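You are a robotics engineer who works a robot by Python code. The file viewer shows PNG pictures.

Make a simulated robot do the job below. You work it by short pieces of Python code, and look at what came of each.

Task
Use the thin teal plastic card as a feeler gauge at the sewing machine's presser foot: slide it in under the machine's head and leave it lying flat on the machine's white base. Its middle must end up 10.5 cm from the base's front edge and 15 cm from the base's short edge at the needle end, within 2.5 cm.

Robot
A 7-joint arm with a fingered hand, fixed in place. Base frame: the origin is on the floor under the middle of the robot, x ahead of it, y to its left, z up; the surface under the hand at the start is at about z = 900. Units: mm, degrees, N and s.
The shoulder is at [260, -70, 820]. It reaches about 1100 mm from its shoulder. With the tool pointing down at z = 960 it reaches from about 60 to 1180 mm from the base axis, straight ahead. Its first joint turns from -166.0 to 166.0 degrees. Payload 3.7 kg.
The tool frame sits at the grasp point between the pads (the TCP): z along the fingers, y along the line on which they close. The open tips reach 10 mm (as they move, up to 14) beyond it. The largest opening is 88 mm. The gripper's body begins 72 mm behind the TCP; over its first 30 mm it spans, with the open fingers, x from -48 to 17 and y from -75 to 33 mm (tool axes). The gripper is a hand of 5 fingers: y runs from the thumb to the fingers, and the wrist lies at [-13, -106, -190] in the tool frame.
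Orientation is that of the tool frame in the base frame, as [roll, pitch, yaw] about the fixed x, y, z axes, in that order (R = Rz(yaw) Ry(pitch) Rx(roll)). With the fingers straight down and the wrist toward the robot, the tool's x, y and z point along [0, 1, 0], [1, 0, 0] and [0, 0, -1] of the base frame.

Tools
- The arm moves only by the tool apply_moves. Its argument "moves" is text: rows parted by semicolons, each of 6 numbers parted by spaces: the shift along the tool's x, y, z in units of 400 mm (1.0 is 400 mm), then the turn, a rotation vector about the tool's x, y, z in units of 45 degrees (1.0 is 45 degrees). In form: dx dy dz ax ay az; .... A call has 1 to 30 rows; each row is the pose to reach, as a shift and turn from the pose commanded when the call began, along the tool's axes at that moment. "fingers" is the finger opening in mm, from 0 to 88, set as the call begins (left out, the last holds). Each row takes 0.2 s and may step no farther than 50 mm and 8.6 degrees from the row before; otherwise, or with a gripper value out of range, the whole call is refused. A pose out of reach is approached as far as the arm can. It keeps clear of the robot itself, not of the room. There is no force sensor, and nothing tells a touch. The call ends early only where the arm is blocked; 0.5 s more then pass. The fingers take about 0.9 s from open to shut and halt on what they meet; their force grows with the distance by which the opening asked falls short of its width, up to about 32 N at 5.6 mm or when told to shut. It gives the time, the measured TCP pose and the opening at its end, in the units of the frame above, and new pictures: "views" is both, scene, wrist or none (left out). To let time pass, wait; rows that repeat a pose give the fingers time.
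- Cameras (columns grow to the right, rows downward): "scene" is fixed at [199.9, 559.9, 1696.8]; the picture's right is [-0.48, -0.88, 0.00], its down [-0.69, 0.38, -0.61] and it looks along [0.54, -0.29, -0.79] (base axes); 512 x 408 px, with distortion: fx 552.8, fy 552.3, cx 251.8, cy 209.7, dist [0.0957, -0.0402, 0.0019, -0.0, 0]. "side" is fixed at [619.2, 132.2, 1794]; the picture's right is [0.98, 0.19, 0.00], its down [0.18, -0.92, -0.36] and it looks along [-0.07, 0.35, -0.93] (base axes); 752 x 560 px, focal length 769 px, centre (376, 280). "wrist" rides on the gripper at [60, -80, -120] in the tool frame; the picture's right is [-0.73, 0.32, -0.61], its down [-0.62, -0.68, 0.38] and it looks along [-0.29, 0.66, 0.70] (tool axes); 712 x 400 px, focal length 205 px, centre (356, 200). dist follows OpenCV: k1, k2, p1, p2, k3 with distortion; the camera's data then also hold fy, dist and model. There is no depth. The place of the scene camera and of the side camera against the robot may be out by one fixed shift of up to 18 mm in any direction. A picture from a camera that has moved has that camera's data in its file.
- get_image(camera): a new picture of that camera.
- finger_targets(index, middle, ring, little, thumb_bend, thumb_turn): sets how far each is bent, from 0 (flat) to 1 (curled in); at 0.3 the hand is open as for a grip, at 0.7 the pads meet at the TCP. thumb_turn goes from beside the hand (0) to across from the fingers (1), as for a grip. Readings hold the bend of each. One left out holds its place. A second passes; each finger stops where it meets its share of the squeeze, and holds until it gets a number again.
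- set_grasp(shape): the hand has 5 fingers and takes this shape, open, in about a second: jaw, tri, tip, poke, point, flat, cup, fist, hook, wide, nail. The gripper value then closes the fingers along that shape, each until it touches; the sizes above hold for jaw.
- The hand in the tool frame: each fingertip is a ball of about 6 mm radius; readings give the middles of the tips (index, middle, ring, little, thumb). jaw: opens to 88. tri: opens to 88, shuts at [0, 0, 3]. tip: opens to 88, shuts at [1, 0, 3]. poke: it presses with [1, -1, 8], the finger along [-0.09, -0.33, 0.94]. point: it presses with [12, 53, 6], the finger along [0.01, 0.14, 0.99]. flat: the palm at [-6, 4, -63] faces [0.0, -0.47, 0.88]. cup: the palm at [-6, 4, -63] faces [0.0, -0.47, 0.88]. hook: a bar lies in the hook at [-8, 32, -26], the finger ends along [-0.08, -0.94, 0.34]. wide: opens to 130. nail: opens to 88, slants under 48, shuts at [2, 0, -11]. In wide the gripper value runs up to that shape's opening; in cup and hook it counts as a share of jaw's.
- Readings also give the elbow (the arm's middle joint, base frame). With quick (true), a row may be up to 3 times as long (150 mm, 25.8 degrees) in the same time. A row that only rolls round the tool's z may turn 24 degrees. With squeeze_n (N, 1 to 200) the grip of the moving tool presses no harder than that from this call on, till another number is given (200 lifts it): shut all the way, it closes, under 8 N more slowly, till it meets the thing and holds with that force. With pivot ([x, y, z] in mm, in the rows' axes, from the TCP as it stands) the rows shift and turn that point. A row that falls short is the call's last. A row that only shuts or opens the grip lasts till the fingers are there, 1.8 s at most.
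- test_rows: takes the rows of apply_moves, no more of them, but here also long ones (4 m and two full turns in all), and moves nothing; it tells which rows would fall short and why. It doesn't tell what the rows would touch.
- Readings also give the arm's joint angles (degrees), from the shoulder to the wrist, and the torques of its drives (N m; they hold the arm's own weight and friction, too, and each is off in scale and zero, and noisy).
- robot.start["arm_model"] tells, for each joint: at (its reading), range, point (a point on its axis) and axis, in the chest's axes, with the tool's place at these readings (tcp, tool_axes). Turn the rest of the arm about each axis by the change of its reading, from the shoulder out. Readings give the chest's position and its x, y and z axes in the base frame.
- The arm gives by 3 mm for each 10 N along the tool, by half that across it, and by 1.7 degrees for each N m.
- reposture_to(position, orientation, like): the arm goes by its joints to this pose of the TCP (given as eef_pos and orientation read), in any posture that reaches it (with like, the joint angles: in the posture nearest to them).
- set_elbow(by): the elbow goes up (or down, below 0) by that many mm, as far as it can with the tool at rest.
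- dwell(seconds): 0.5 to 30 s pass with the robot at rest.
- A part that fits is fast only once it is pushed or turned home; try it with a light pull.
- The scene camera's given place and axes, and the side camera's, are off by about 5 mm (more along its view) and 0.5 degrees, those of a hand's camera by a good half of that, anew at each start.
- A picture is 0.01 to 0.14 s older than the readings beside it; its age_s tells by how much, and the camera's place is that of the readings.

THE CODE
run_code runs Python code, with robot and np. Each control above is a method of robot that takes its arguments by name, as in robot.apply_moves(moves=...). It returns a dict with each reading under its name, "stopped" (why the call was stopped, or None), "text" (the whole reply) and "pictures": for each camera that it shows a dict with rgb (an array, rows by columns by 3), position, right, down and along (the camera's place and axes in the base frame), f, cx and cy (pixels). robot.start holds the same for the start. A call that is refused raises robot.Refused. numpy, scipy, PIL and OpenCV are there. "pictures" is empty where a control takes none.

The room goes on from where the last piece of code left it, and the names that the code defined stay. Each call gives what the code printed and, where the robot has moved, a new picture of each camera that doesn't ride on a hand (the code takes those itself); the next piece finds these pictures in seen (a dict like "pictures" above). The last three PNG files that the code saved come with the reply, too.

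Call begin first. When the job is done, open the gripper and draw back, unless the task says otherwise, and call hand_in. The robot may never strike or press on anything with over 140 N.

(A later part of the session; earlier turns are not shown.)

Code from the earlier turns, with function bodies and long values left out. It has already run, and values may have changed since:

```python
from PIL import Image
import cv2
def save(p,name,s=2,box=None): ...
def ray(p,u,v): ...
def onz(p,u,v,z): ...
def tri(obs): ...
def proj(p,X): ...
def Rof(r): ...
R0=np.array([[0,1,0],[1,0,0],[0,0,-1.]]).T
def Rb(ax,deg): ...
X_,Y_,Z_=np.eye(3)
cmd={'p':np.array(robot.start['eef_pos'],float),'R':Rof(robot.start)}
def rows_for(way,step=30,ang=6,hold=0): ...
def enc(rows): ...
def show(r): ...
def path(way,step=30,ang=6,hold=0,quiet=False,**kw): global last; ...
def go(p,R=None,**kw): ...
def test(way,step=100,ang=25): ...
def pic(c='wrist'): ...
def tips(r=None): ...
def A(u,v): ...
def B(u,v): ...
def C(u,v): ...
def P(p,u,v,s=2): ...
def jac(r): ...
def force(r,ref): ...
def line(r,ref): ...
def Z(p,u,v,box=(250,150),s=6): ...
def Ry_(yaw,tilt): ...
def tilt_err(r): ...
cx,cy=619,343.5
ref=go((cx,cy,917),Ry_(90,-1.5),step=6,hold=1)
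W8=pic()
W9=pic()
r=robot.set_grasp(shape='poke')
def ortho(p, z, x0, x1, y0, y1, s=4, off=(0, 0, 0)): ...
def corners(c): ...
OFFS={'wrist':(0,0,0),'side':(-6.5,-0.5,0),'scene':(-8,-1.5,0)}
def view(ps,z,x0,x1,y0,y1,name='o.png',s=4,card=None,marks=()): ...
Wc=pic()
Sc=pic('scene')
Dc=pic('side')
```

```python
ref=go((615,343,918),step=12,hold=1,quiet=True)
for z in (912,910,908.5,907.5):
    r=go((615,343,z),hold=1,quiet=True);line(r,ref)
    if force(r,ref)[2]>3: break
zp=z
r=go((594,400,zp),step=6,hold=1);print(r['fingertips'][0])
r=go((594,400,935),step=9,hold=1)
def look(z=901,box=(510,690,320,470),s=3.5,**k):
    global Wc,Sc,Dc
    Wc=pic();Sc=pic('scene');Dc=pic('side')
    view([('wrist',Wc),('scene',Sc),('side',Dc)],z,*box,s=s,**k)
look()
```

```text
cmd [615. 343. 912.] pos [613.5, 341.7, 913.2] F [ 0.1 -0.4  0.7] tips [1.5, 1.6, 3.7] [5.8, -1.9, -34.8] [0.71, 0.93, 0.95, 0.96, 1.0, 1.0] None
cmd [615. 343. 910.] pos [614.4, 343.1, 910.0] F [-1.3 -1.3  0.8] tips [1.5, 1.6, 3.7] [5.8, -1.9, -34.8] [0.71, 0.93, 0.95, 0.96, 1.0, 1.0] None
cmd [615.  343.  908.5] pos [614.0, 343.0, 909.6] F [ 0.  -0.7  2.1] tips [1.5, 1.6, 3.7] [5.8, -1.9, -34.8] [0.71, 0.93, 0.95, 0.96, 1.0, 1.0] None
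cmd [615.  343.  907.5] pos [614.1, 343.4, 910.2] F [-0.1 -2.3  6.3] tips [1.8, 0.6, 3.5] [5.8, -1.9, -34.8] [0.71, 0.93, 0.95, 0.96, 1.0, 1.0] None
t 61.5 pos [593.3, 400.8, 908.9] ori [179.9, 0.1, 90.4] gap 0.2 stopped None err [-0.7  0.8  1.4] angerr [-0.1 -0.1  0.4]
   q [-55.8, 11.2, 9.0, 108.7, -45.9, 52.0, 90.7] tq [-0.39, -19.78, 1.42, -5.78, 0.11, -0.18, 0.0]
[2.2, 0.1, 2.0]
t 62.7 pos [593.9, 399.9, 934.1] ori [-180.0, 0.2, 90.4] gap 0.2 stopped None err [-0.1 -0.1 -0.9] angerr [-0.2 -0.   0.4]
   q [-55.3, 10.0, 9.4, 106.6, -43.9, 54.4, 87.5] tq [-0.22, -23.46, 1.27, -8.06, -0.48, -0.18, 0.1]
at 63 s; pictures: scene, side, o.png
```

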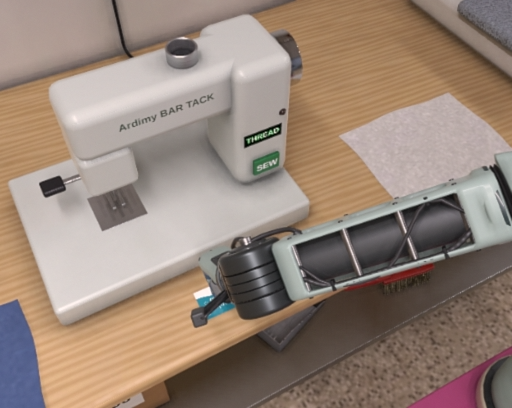

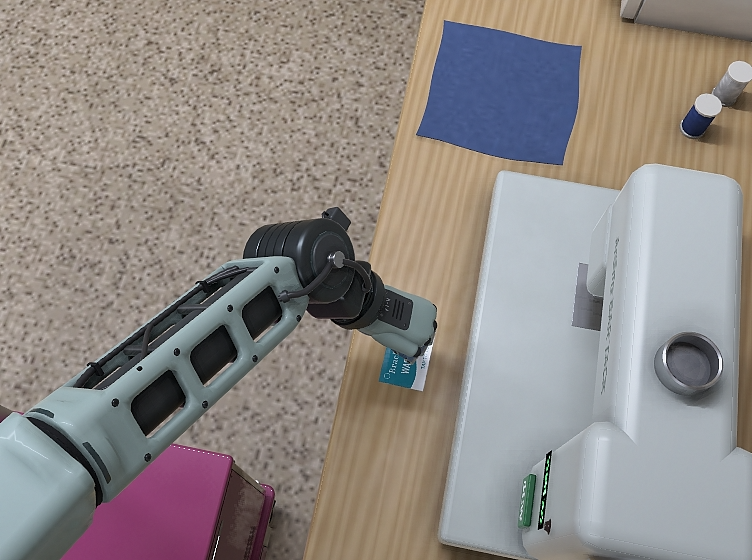

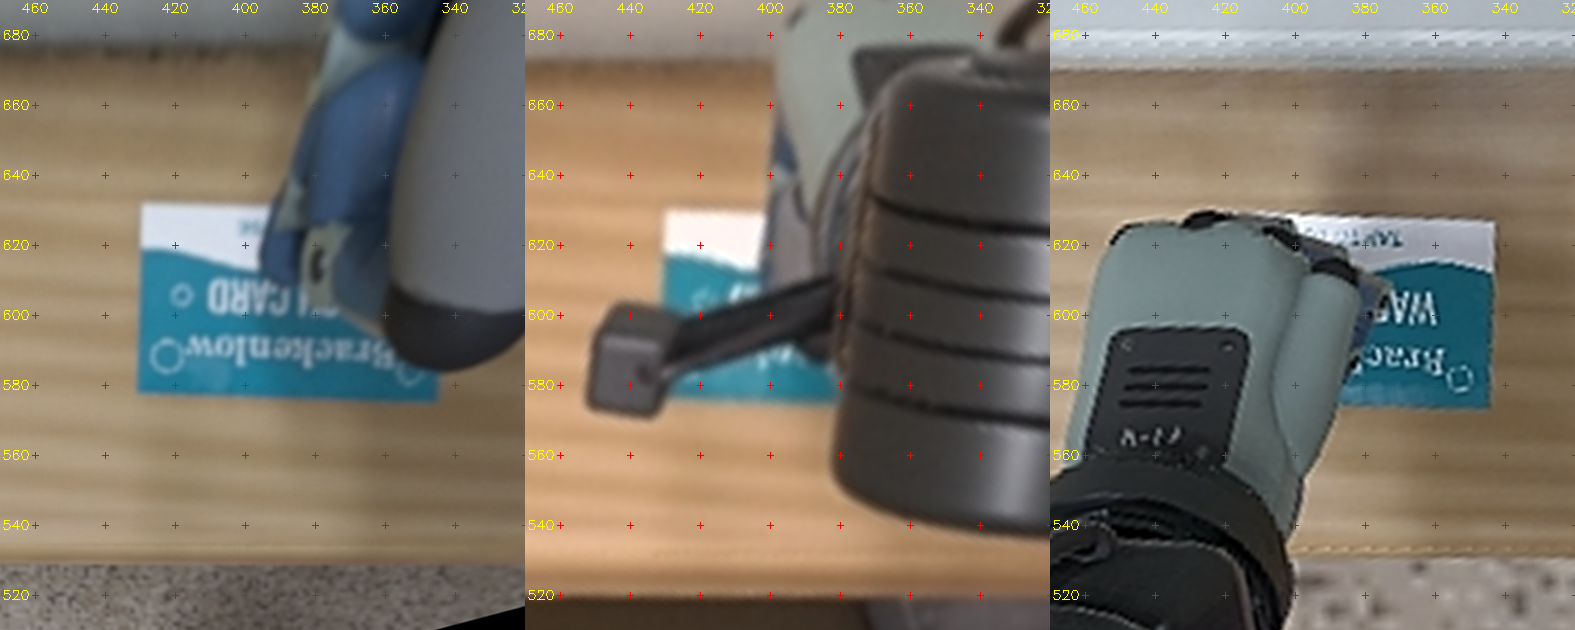

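```python
TIP=np.array([1.7,0.8,3.5])
def gotip(p,R=None,**kw):
    R=cmd['R'] if R is None else R
    return go(np.array(p,float)-R@TIP,R,**kw)
def pathtip(ps,**kw):
    R=cmd['R'];return path([(np.array(p,float)-R@TIP,R) for p in ps],**kw)
def touch(x,y,z0,zmin,F=2.5):
    ref=gotip((x,y,z0+2),step=10,hold=1,quiet=True)
    z=z0
    while z>=zmin:
        r=gotip((x,y,z),hold=1,quiet=True);f=force(r,ref);print('tipcmd z',z,'tip',tips()[0],'F',f)
        if f[2]>F: break
        z-=1.2
    return z
RP=Rb(Y_,-25)@R0
r=gotip((625,421,940),RP)
r=gotip((640,421,925),step=10)
zt=touch(640,421,908.5,901)
look()
```

```text
t 64.1 pos [622.7, 417.3, 944.3] ori [155.0, 0.3, 90.2] gap 0.2 stopped None err [-0.1 -2.   1.5] angerr [-0.3 -0.   0.2]
   q [-65.3, 12.5, 4.0, 111.2, -76.3, 59.0, 114.2] tq [0.24, -25.5, 0.3, -7.42, -0.61, 0.49, 0.03]
t 65.2 pos [637.2, 418.8, 928.8] ori [155.0, 0.3, 90.2] gap 0.2 stopped None err [-0.6 -0.5  1. ] angerr [-0.3 -0.   0.2]
   q [-64.3, 14.2, 3.4, 111.3, -78.1, 57.4, 116.0] tq [-0.02, -26.75, 0.46, -7.9, -0.6, 0.34, -0.05]
tipcmd z 908.5 tip [638.  420.7 910. ] F [1.  0.8 0.1]
tipcmd z 907.3 tip [639.2 420.4 908.8] F [ 1.6  1.9 -1.3]
tipcmd z 906.0999999999999 tip [637.6 421.1 906.8] F [ 1.4  1.4 -0.4]
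tipcmd z 904.8999999999999 tip [638.4 421.6 906.5] F [ 1.   0.8 -0.2]
tipcmd z 903.6999999999998 tip [637.6 420.5 904.8] F [0.4 1.  0.3]
tipcmd z 902.4999999999998 tip [638.3 421.1 904.6] F [-0.7 -0.3  2.6]
at 69 s; pictures: scene, side, o.png
```

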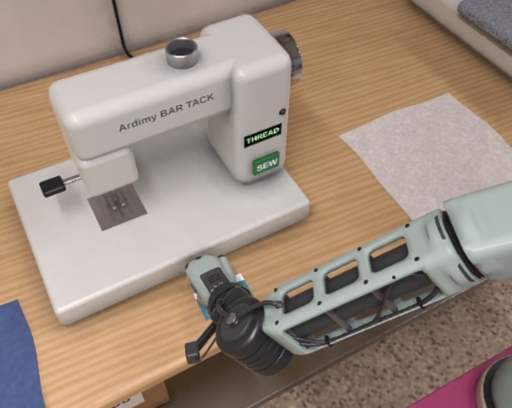

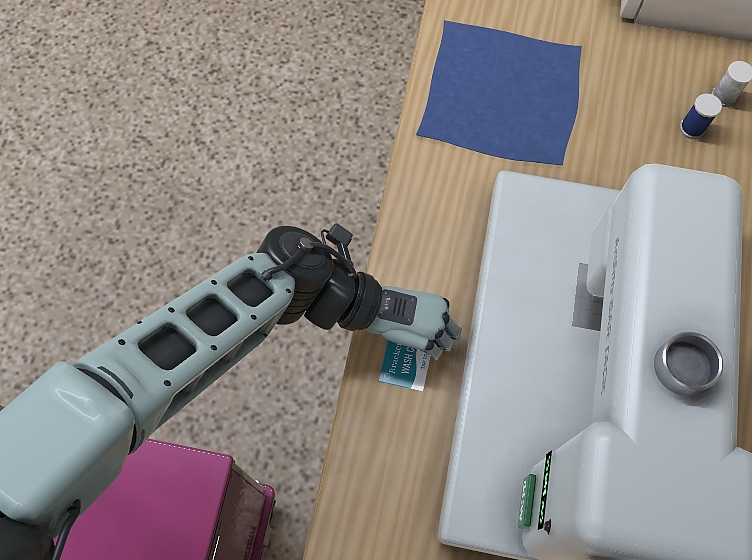

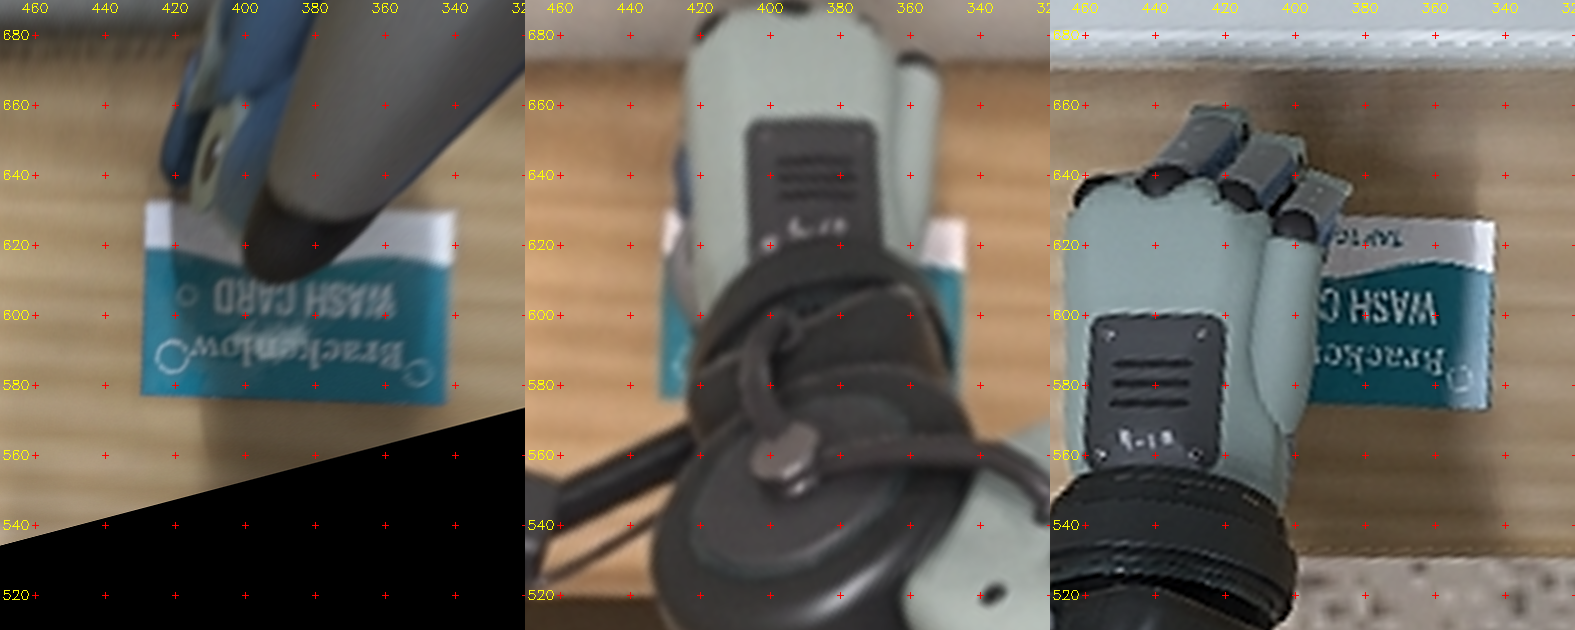

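```python
r=pathtip([(632,421,902.2),(615,428,902.2),(602,432,902.2)],step=4,hold=1);print(tips()[0])
look()
```

```text
t 72.2 pos [598.5, 431.9, 906.1] ori [154.9, 0.2, 90.2] gap 0.2 stopped None err [-1.3  1.6  1.1] angerr [-0.2 -0.1  0.2]
   q [-67.3, 15.5, 5.3, 112.9, -78.0, 60.8, 120.4] tq [-0.68, -24.83, 1.36, -6.4, -0.12, -0.05, -0.07]
[597.9 433.7 903.7]
at 72 s; pictures: scene, side, o.png
```

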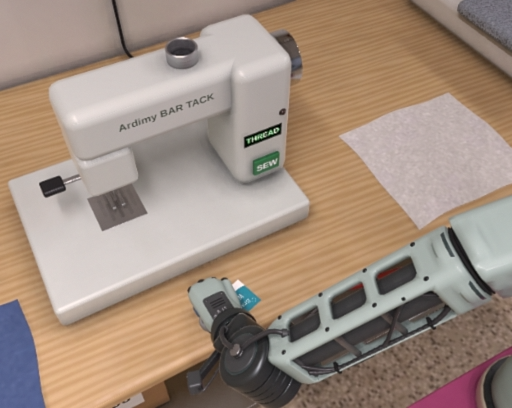

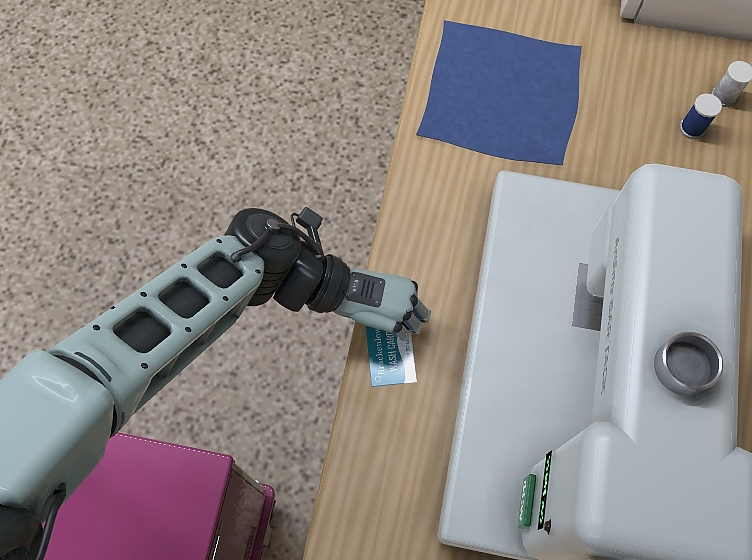

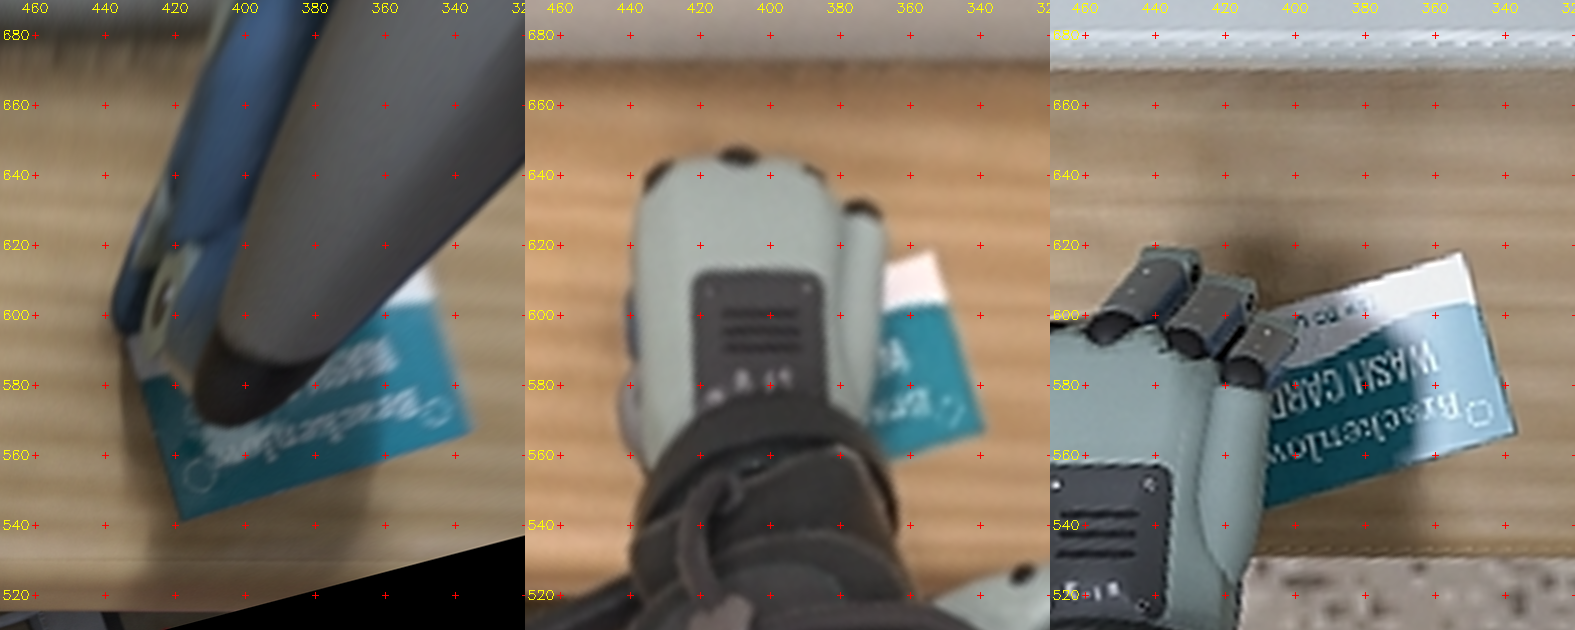

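```python
def M2(a): a=np.radians(a);return np.array([[np.cos(a),-np.sin(a)],[np.sin(a),np.cos(a)]])
def arc(card,sgn,dth,z=902.3,d=35):
    # sgn=+1: push at local (+27,+d) toward -x ; sgn=-1: the opposite corner
    c=np.array(card[:2],float);th=card[2];L=2500/d
    cor=c+M2(th)@np.array([0,-sgn*L])
    start=c+M2(th)@(sgn*np.array([27+11,d]))
    ps=[np.r_[cor+M2(th+a)@(sgn*np.array([30,d+L])),z] for a in np.linspace(0,dth,int(dth/2.5)+1)]
    end=cor+M2(th+dth)@np.array([0,sgn*L])
    return start,ps,(end[0],end[1],th+dth)
r=pathtip([(604,434,903),(606,434,922)],step=6,quiet=True)
st,ps,end=arc((579,385,17.5),-1,32);print(st,ps[-1],end)
r=pathtip([(st[0],st[1],922),(st[0],st[1],908),(st[0],st[1],902.3)],step=15,hold=1)
look(card=(579,385,17.5),marks=[tips()[0]])
```

```text
[553.3 340.2] [619.  361.2 902.3] (np.float64(611.835726149697), np.float64(406.7334930298602), 49.5)
t 76.0 pos [550.9, 336.8, 906.7] ori [154.9, 0.2, 90.1] gap 0.2 stopped None err [-0.2 -1.7  1.6] angerr [-0.2 -0.1  0.1]
   q [-67.2, 4.2, 7.0, 128.1, -78.4, 60.8, 125.1] tq [-0.03, -17.28, 0.53, -6.59, -0.26, 0.44, -0.08]
at 76 s; pictures: scene, side, o.png
```

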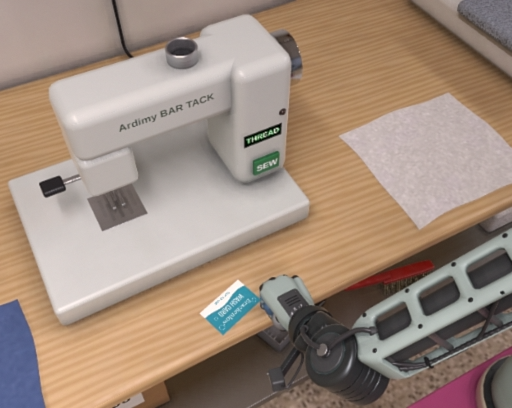

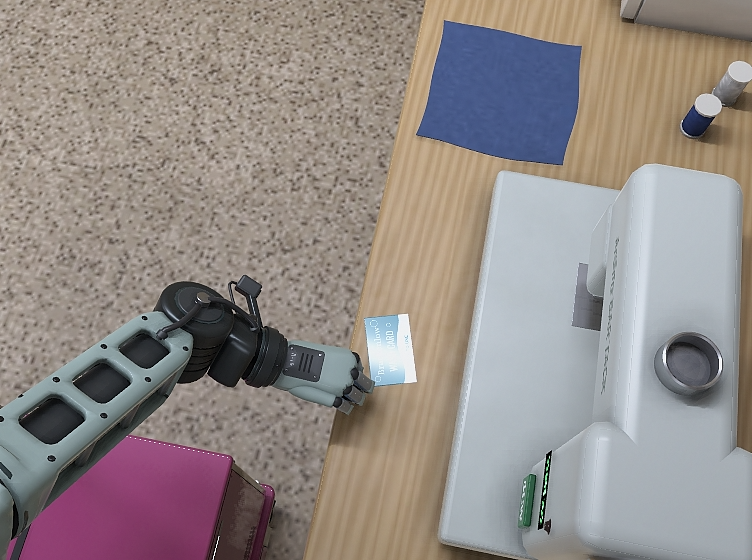

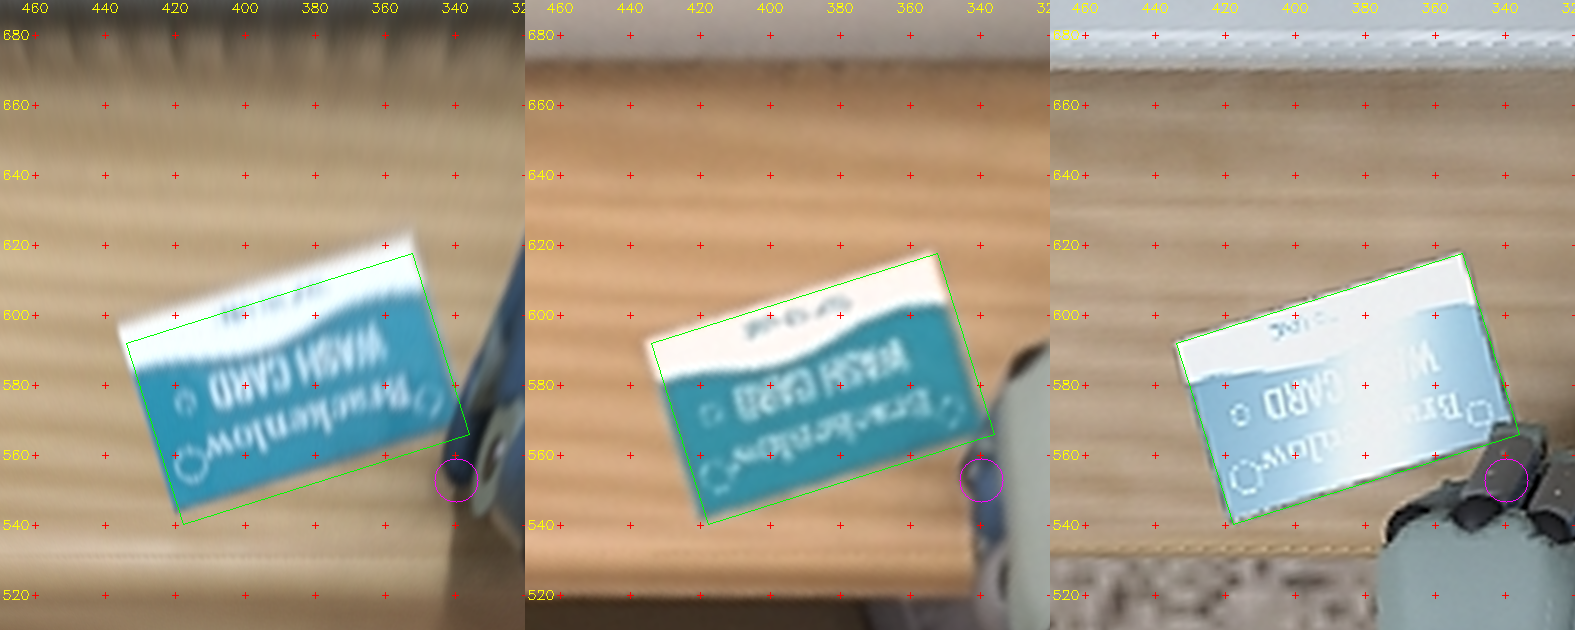

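```python
r=pathtip([p+np.array([0,1,0]) for p in ps],step=6,hold=1);print(tips()[0])
e=ps[-1]
r=pathtip([e+np.array([-4,-4,1]),e+np.array([-5,-5,20])],step=7,hold=1,quiet=True)
look(card=end,marks=[e])
```

```text
t 79.3 pos [619.1, 359.7, 907.2] ori [155.0, 0.3, 90.1] gap 0.2 stopped None err [ 2.3 -0.8  2.1] angerr [-0.3 -0.   0.1]
   q [-62.9, 9.0, 4.2, 122.0, -81.7, 55.9, 122.3] tq [0.4, -19.49, 0.75, -6.79, -0.34, -0.01, 0.1]
[622.5 362.2 905.3]
at 81 s; pictures: scene, side, o.png
```

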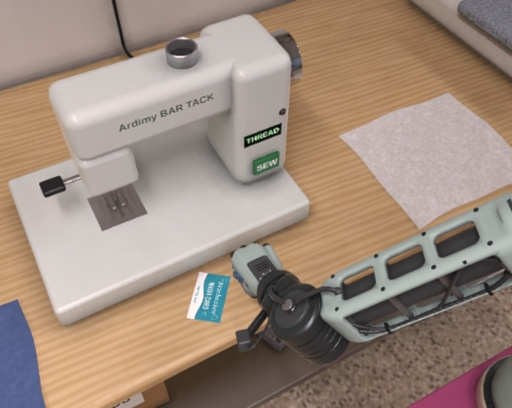

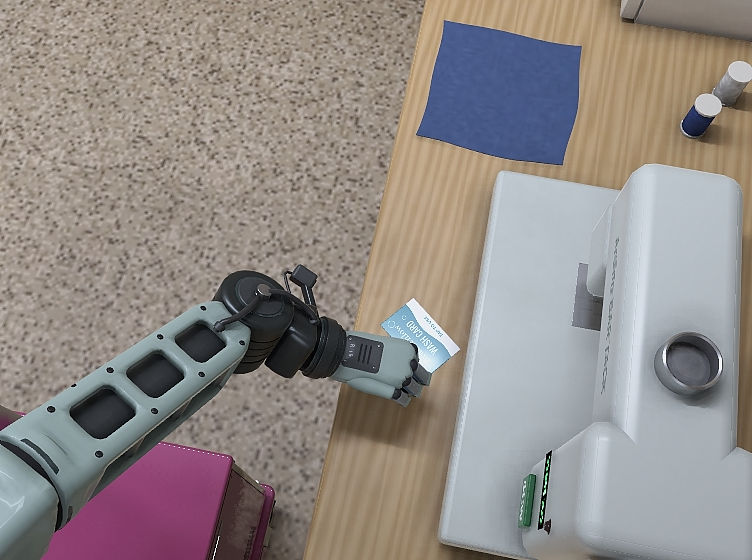

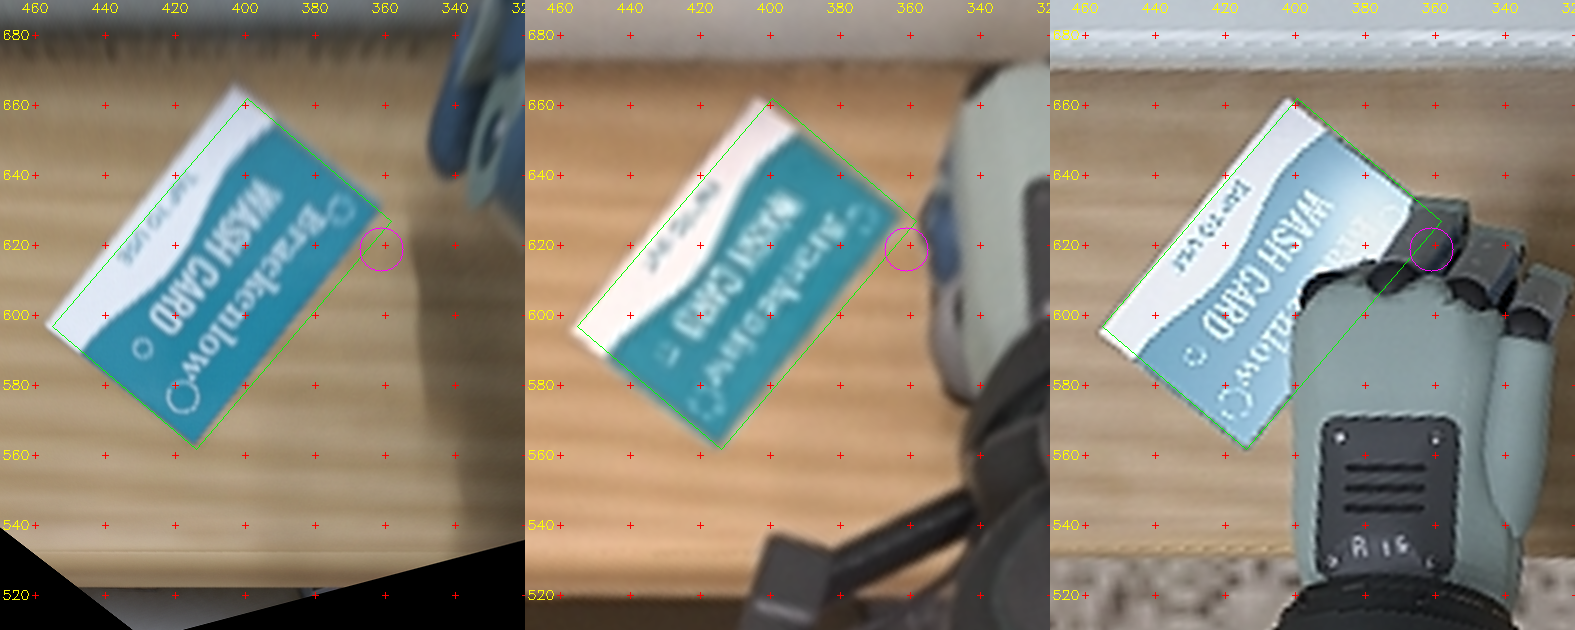

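```python
st,ps,end=arc((612.5,408.5,51.5),1,38);print(st,ps[-1],end)
r=pathtip([(st[0],st[1],922),(st[0],st[1],908),(st[0],st[1],902.3)],step=15,hold=1,quiet=True)
r=pathtip(ps,step=6,hold=1);print(tips()[0])
e=ps[-1]
r=pathtip([e+np.array([0,5,1]),e+np.array([0,6,22]),(560,310,935)],step=15,hold=1,quiet=True)
look(card=end,marks=[e],box=(510,690,290,440))
```

```text
[608.8 460. ] [562.2 395.  902.3] (np.float64(596.9747309848744), np.float64(364.6579927757682), 89.5)
t 86.8 pos [557.6, 395.3, 907.1] ori [154.7, 0.1, 90.3] gap 0.2 stopped None err [-2.4  2.   2. ] angerr [-0.1 -0.3  0.3]
   q [-69.6, 10.5, 6.1, 120.1, -77.3, 62.5, 123.6] tq [0.65, -19.15, 0.64, -4.46, 0.31, 0.1, -0.15]
[557.2 397.2 904.8]
at 89 s; pictures: scene, side, o.png
```

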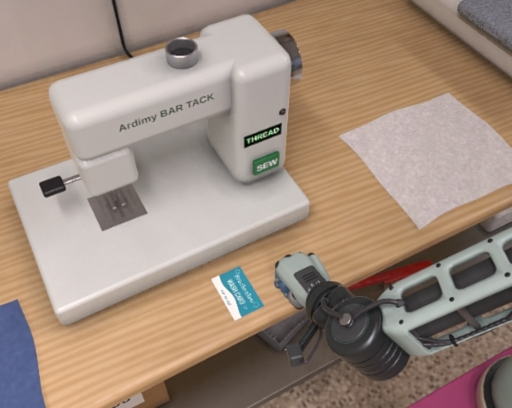

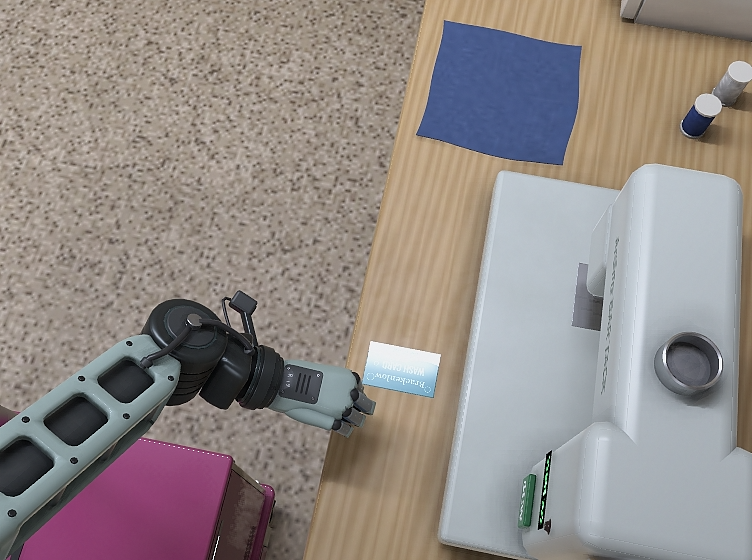

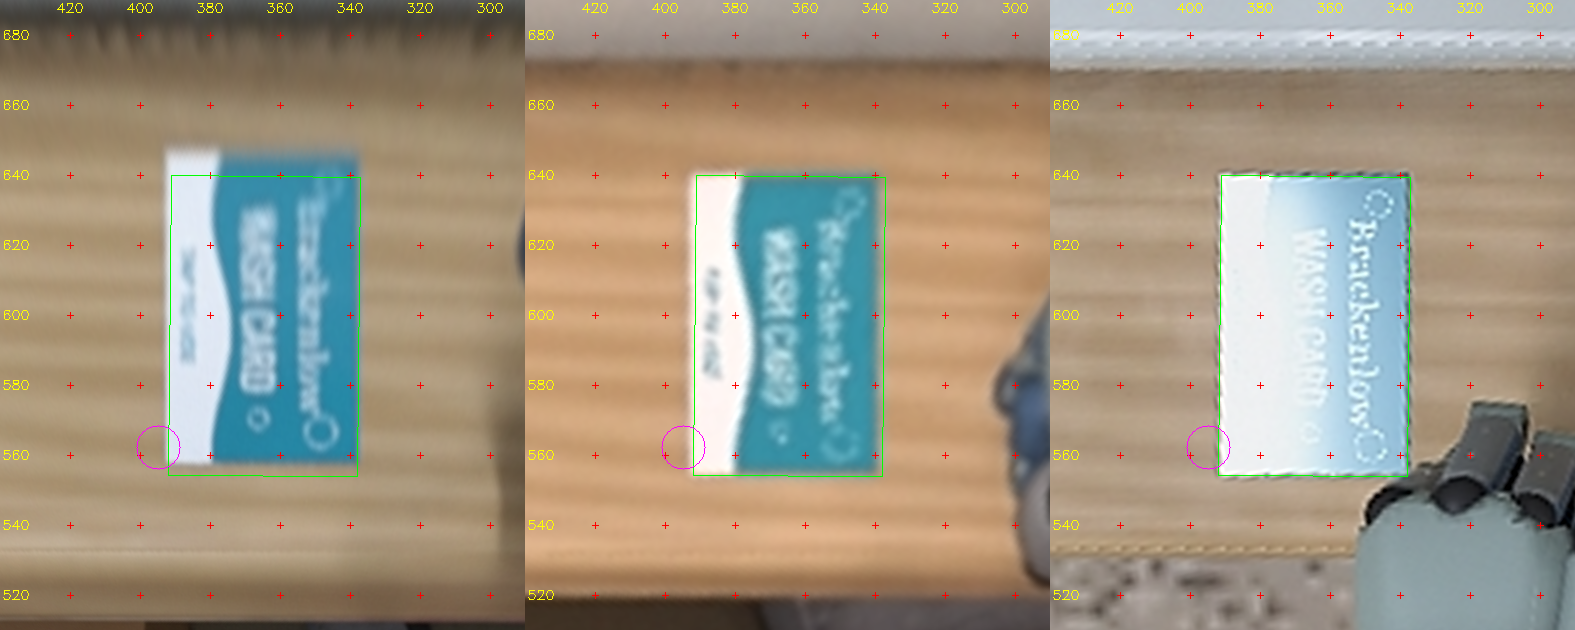

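```python
r=pathtip([(622,365.5,925),(622,365.5,909),(622,365.5,902.8)],step=15,hold=1);print(tips()[0])
r=pathtip([(580,365.5,902.8)],step=5,hold=1);print(tips()[0])
look(box=(480,660,290,440),marks=[tips()[0]])
```

```text
t 91.6 pos [618.7, 365.1, 907.6] ori [154.8, 0.2, 90.3] gap 0.2 stopped None err [-1.1  1.3  2. ] angerr [-0.2 -0.2  0.3]
   q [-63.5, 9.4, 3.5, 121.3, -81.6, 55.8, 121.9] tq [0.67, -21.55, 0.25, -7.09, -0.38, 0.41, 0.07]
[620.4 367.1 904.5]
t 93.8 pos [577.3, 362.9, 907.0] ori [154.7, 0.2, 90.2] gap 0.2 stopped None err [-0.5 -0.9  1.4] angerr [-0.2 -0.3  0.2]
   q [-66.2, 7.9, 6.0, 123.6, -79.3, 59.7, 123.7] tq [-0.57, -18.54, 1.22, -5.75, 0.02, 0.06, -0.09]
[577.6 365.4 904. ]
at 94 s; pictures: scene, side, o.png
```

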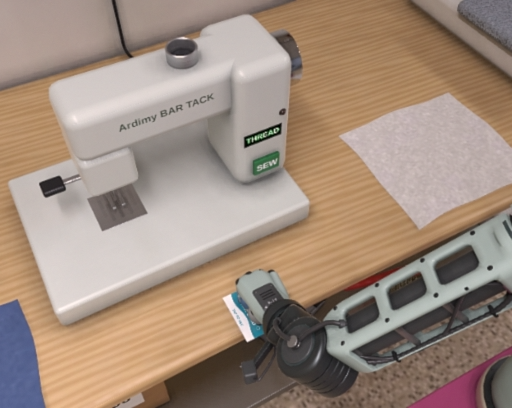

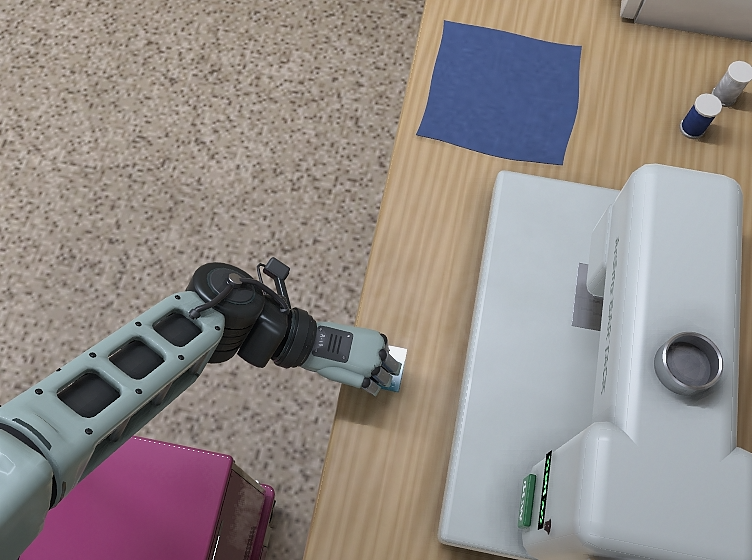

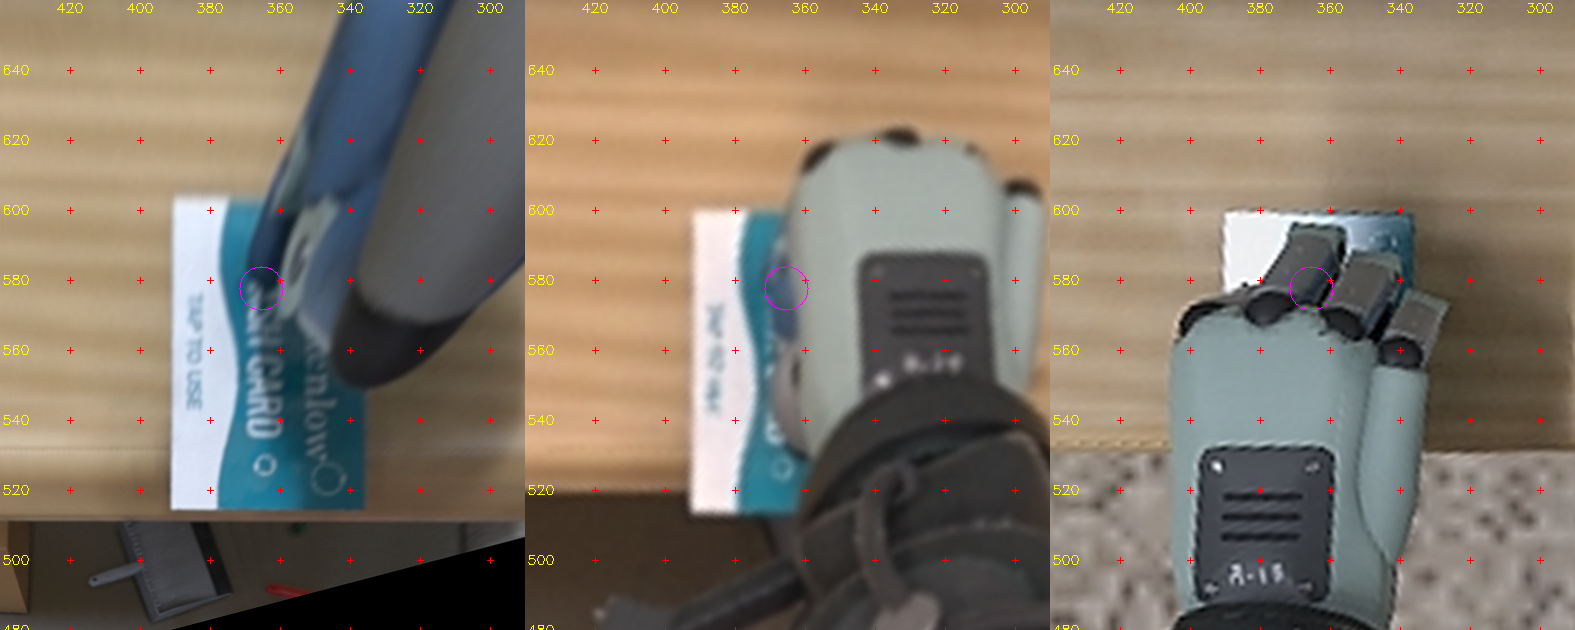

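```python
r=pathtip([(570,365.5,902.8)],step=3,hold=2);print(tips()[0])
r=pathtip([(570,365.5,912),(570,365.5,935),(545,300,965)],step=12,hold=1)
look(box=(480,660,290,440))
save(Wc,'w.png',2)
```

```text
t 95.1 pos [566.0, 362.6, 905.8] ori [154.7, 0.2, 90.3] gap 0.2 stopped None err [-1.8 -1.2  0.2] angerr [-0.2 -0.3  0.3]
   q [-66.8, 7.5, 6.7, 124.0, -78.6, 60.6, 124.0] tq [-0.4, -18.62, 1.1, -6.51, -0.08, 0.25, -0.11]
[566.9 364.5 902.9]
t 97.5 pos [539.5, 296.4, 968.0] ori [154.8, 0.2, 90.3] gap 0.2 stopped None err [-3.3 -1.9  0.2] angerr [-0.2 -0.2  0.3]
   q [-65.8, -5.1, 7.6, 128.4, -72.9, 61.7, 114.7] tq [0.57, -12.42, 0.5, -7.52, -0.51, 0.44, -0.03]
at 97 s; pictures: scene, side, o.png, w.png
```

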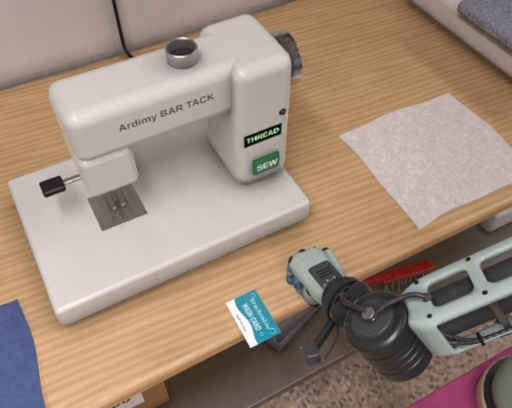

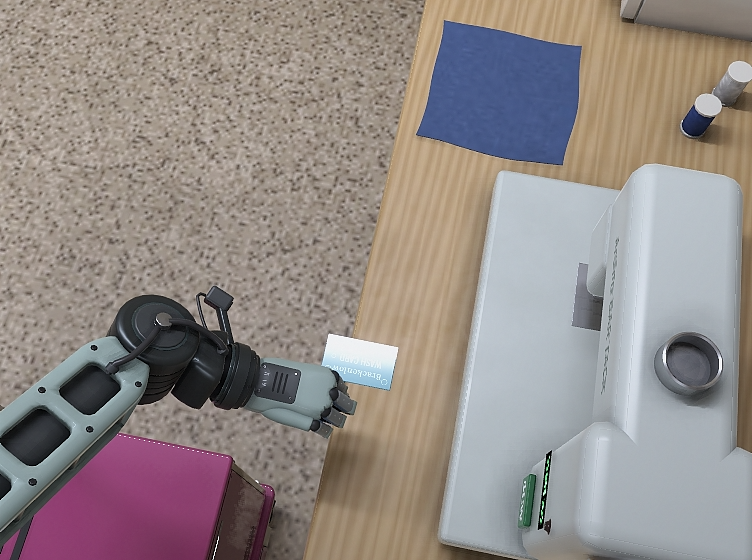

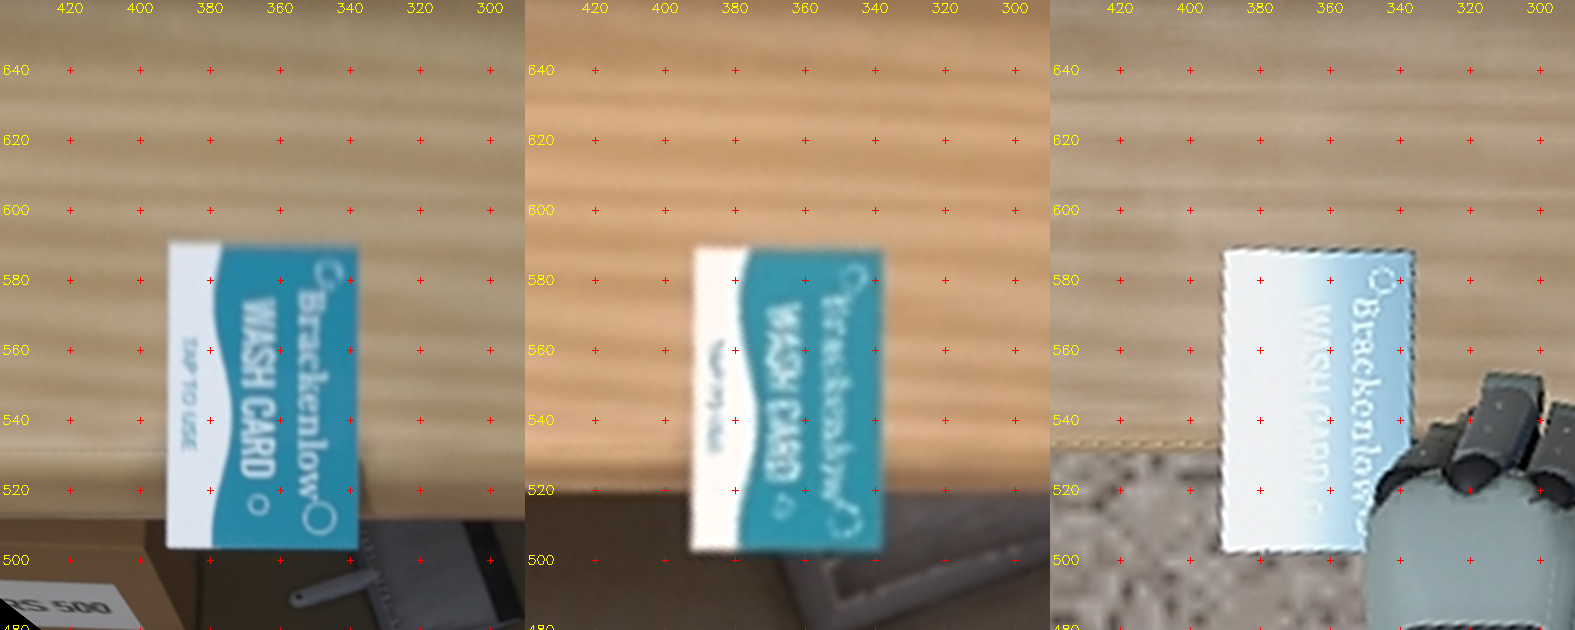

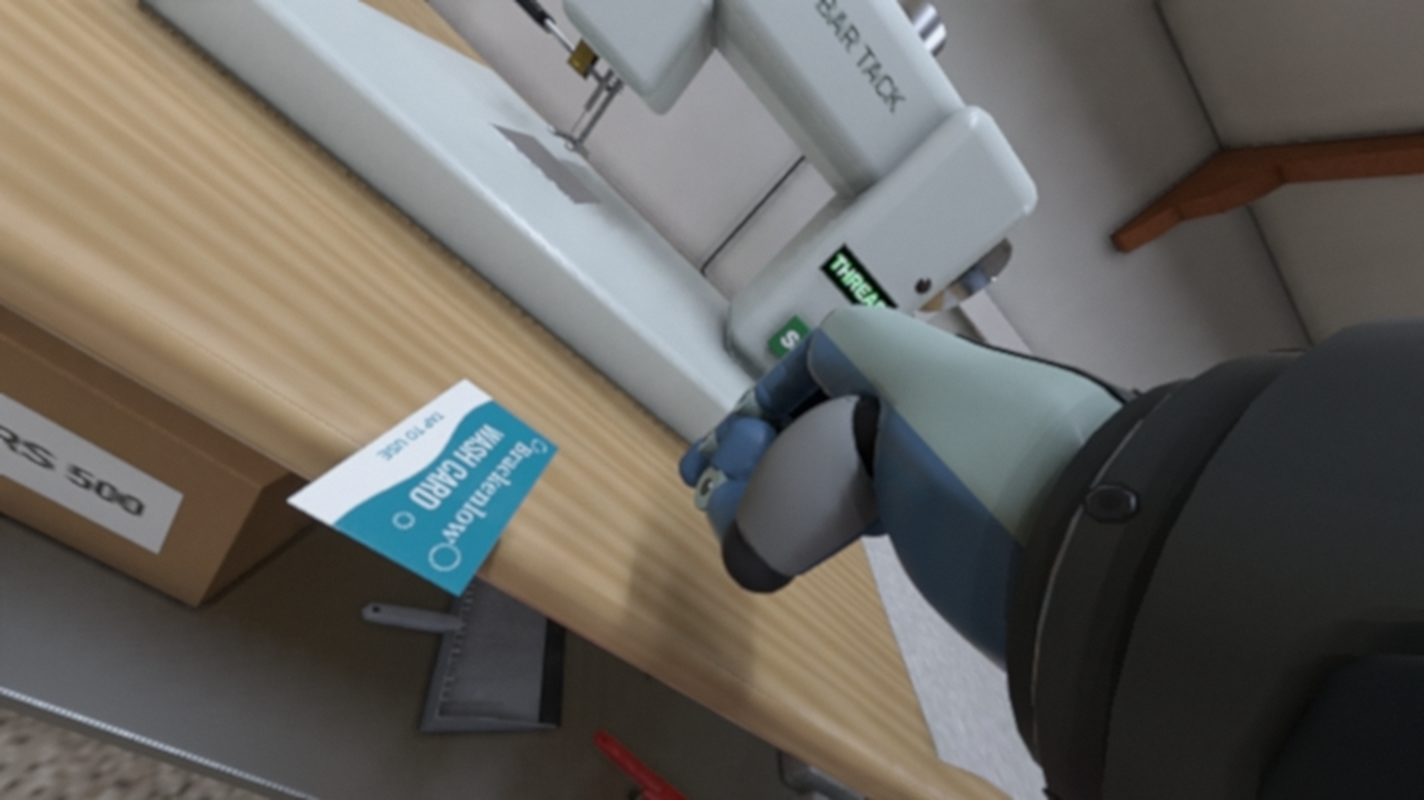

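```python
RU=np.array([[0,-1,0],[0,0,-1],[1,0,0.]]).T
Ra=Rb(Y_,-16.2)@R0
ax=np.array([0.8,0,-0.6]);pp=(500,380,1050)
way=[((510,330,1030),RP),(pp,Ra)]+[(pp,Rb(ax,-t)@Ra) for t in (45,90,135)]+[(pp,RU)]
test(way+[((470,364,900),RU),((515,364,900),RU),((515,400,980),RU),((655,482,960),RU),((655,482,948),RU)])
```

```text
every row is in reach
fingertips at the last pose, as now bent (base frame): [[656.0, 480.0, 949.0], [614.0, 489.0, 951.0], [608.0, 503.0, 954.0], [602.0, 513.0, 955.0], [619.0, 477.0, 951.0]]
at 97 s; pictures: scene, side
```

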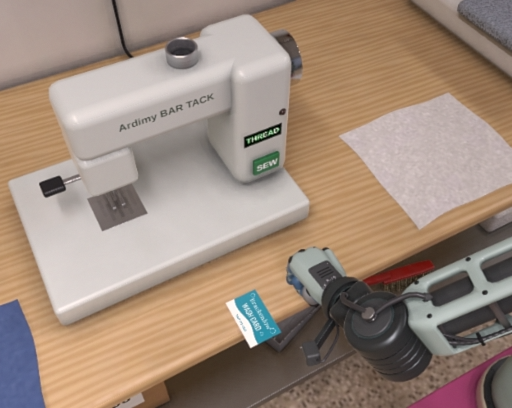

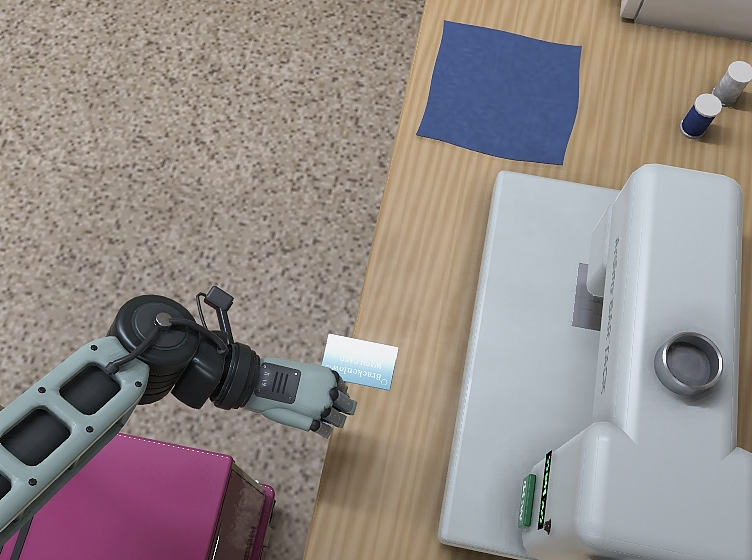

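```python
r=path(way,ang=8,hold=1)
r=robot.set_grasp(shape='tri');last=r;print(r['fingertips'],r['bend'])
for g in (40,25,10,0):
    r=go(cmd['p'],fingers=g,hold=2,quiet=True,squeeze_n=12);print(g,r['finger_gap'],r['fingertips'])
Wc=pic();save(Wc,'w.png',2)
save(pic('scene'),'b.png',3)
```

```text
t 103.6 pos [499.3, 380.0, 1051.4] ori [-89.8, -0.3, -89.7] gap 0.2 stopped None err [-0.7  0.   1.4] angerr [-0.3 -0.2  0.3]
   q [-70.9, 3.3, 13.7, 110.2, -57.7, 72.3, -73.9] tq [0.3, -18.73, 0.96, -8.0, -0.64, 0.2, 0.08]
[[6.3, 49.1, 1.9], [-8.4, 46.4, 4.1], [-20.7, -5.4, -45.7], [-31.3, -6.5, -52.1], [0.1, -47.9, 2.3]] [0.31, 0.34, 0.95, 0.96, 0.33, 0.97]
40 39.4 [[7.4, 26.6, 3.0], [-7.5, 25.9, 2.6], [-21.3, -5.3, -46.8], [-29.4, -7.1, -52.4], [-0.5, -25.4, 2.7]]
25 25.4 [[7.0, 19.0, 2.7], [-7.0, 17.2, 3.0], [-19.8, -6.3, -45.7], [-29.4, -7.1, -52.4], [0.2, -19.3, 2.1]]
10 10.7 [[6.9, 10.9, 3.2], [-7.2, 11.1, 3.6], [-21.2, -5.9, -46.4], [-29.4, -7.1, -52.4], [-0.2, -10.9, 1.8]]
0 0.0 [[7.8, 0.7, 3.0], [-7.0, 0.6, 3.3], [-20.8, -6.3, -49.9], [-30.1, -6.7, -55.8], [0.6, -1.4, 0.2]]
at 110 s; pictures: scene, side, w.png, b.png
```

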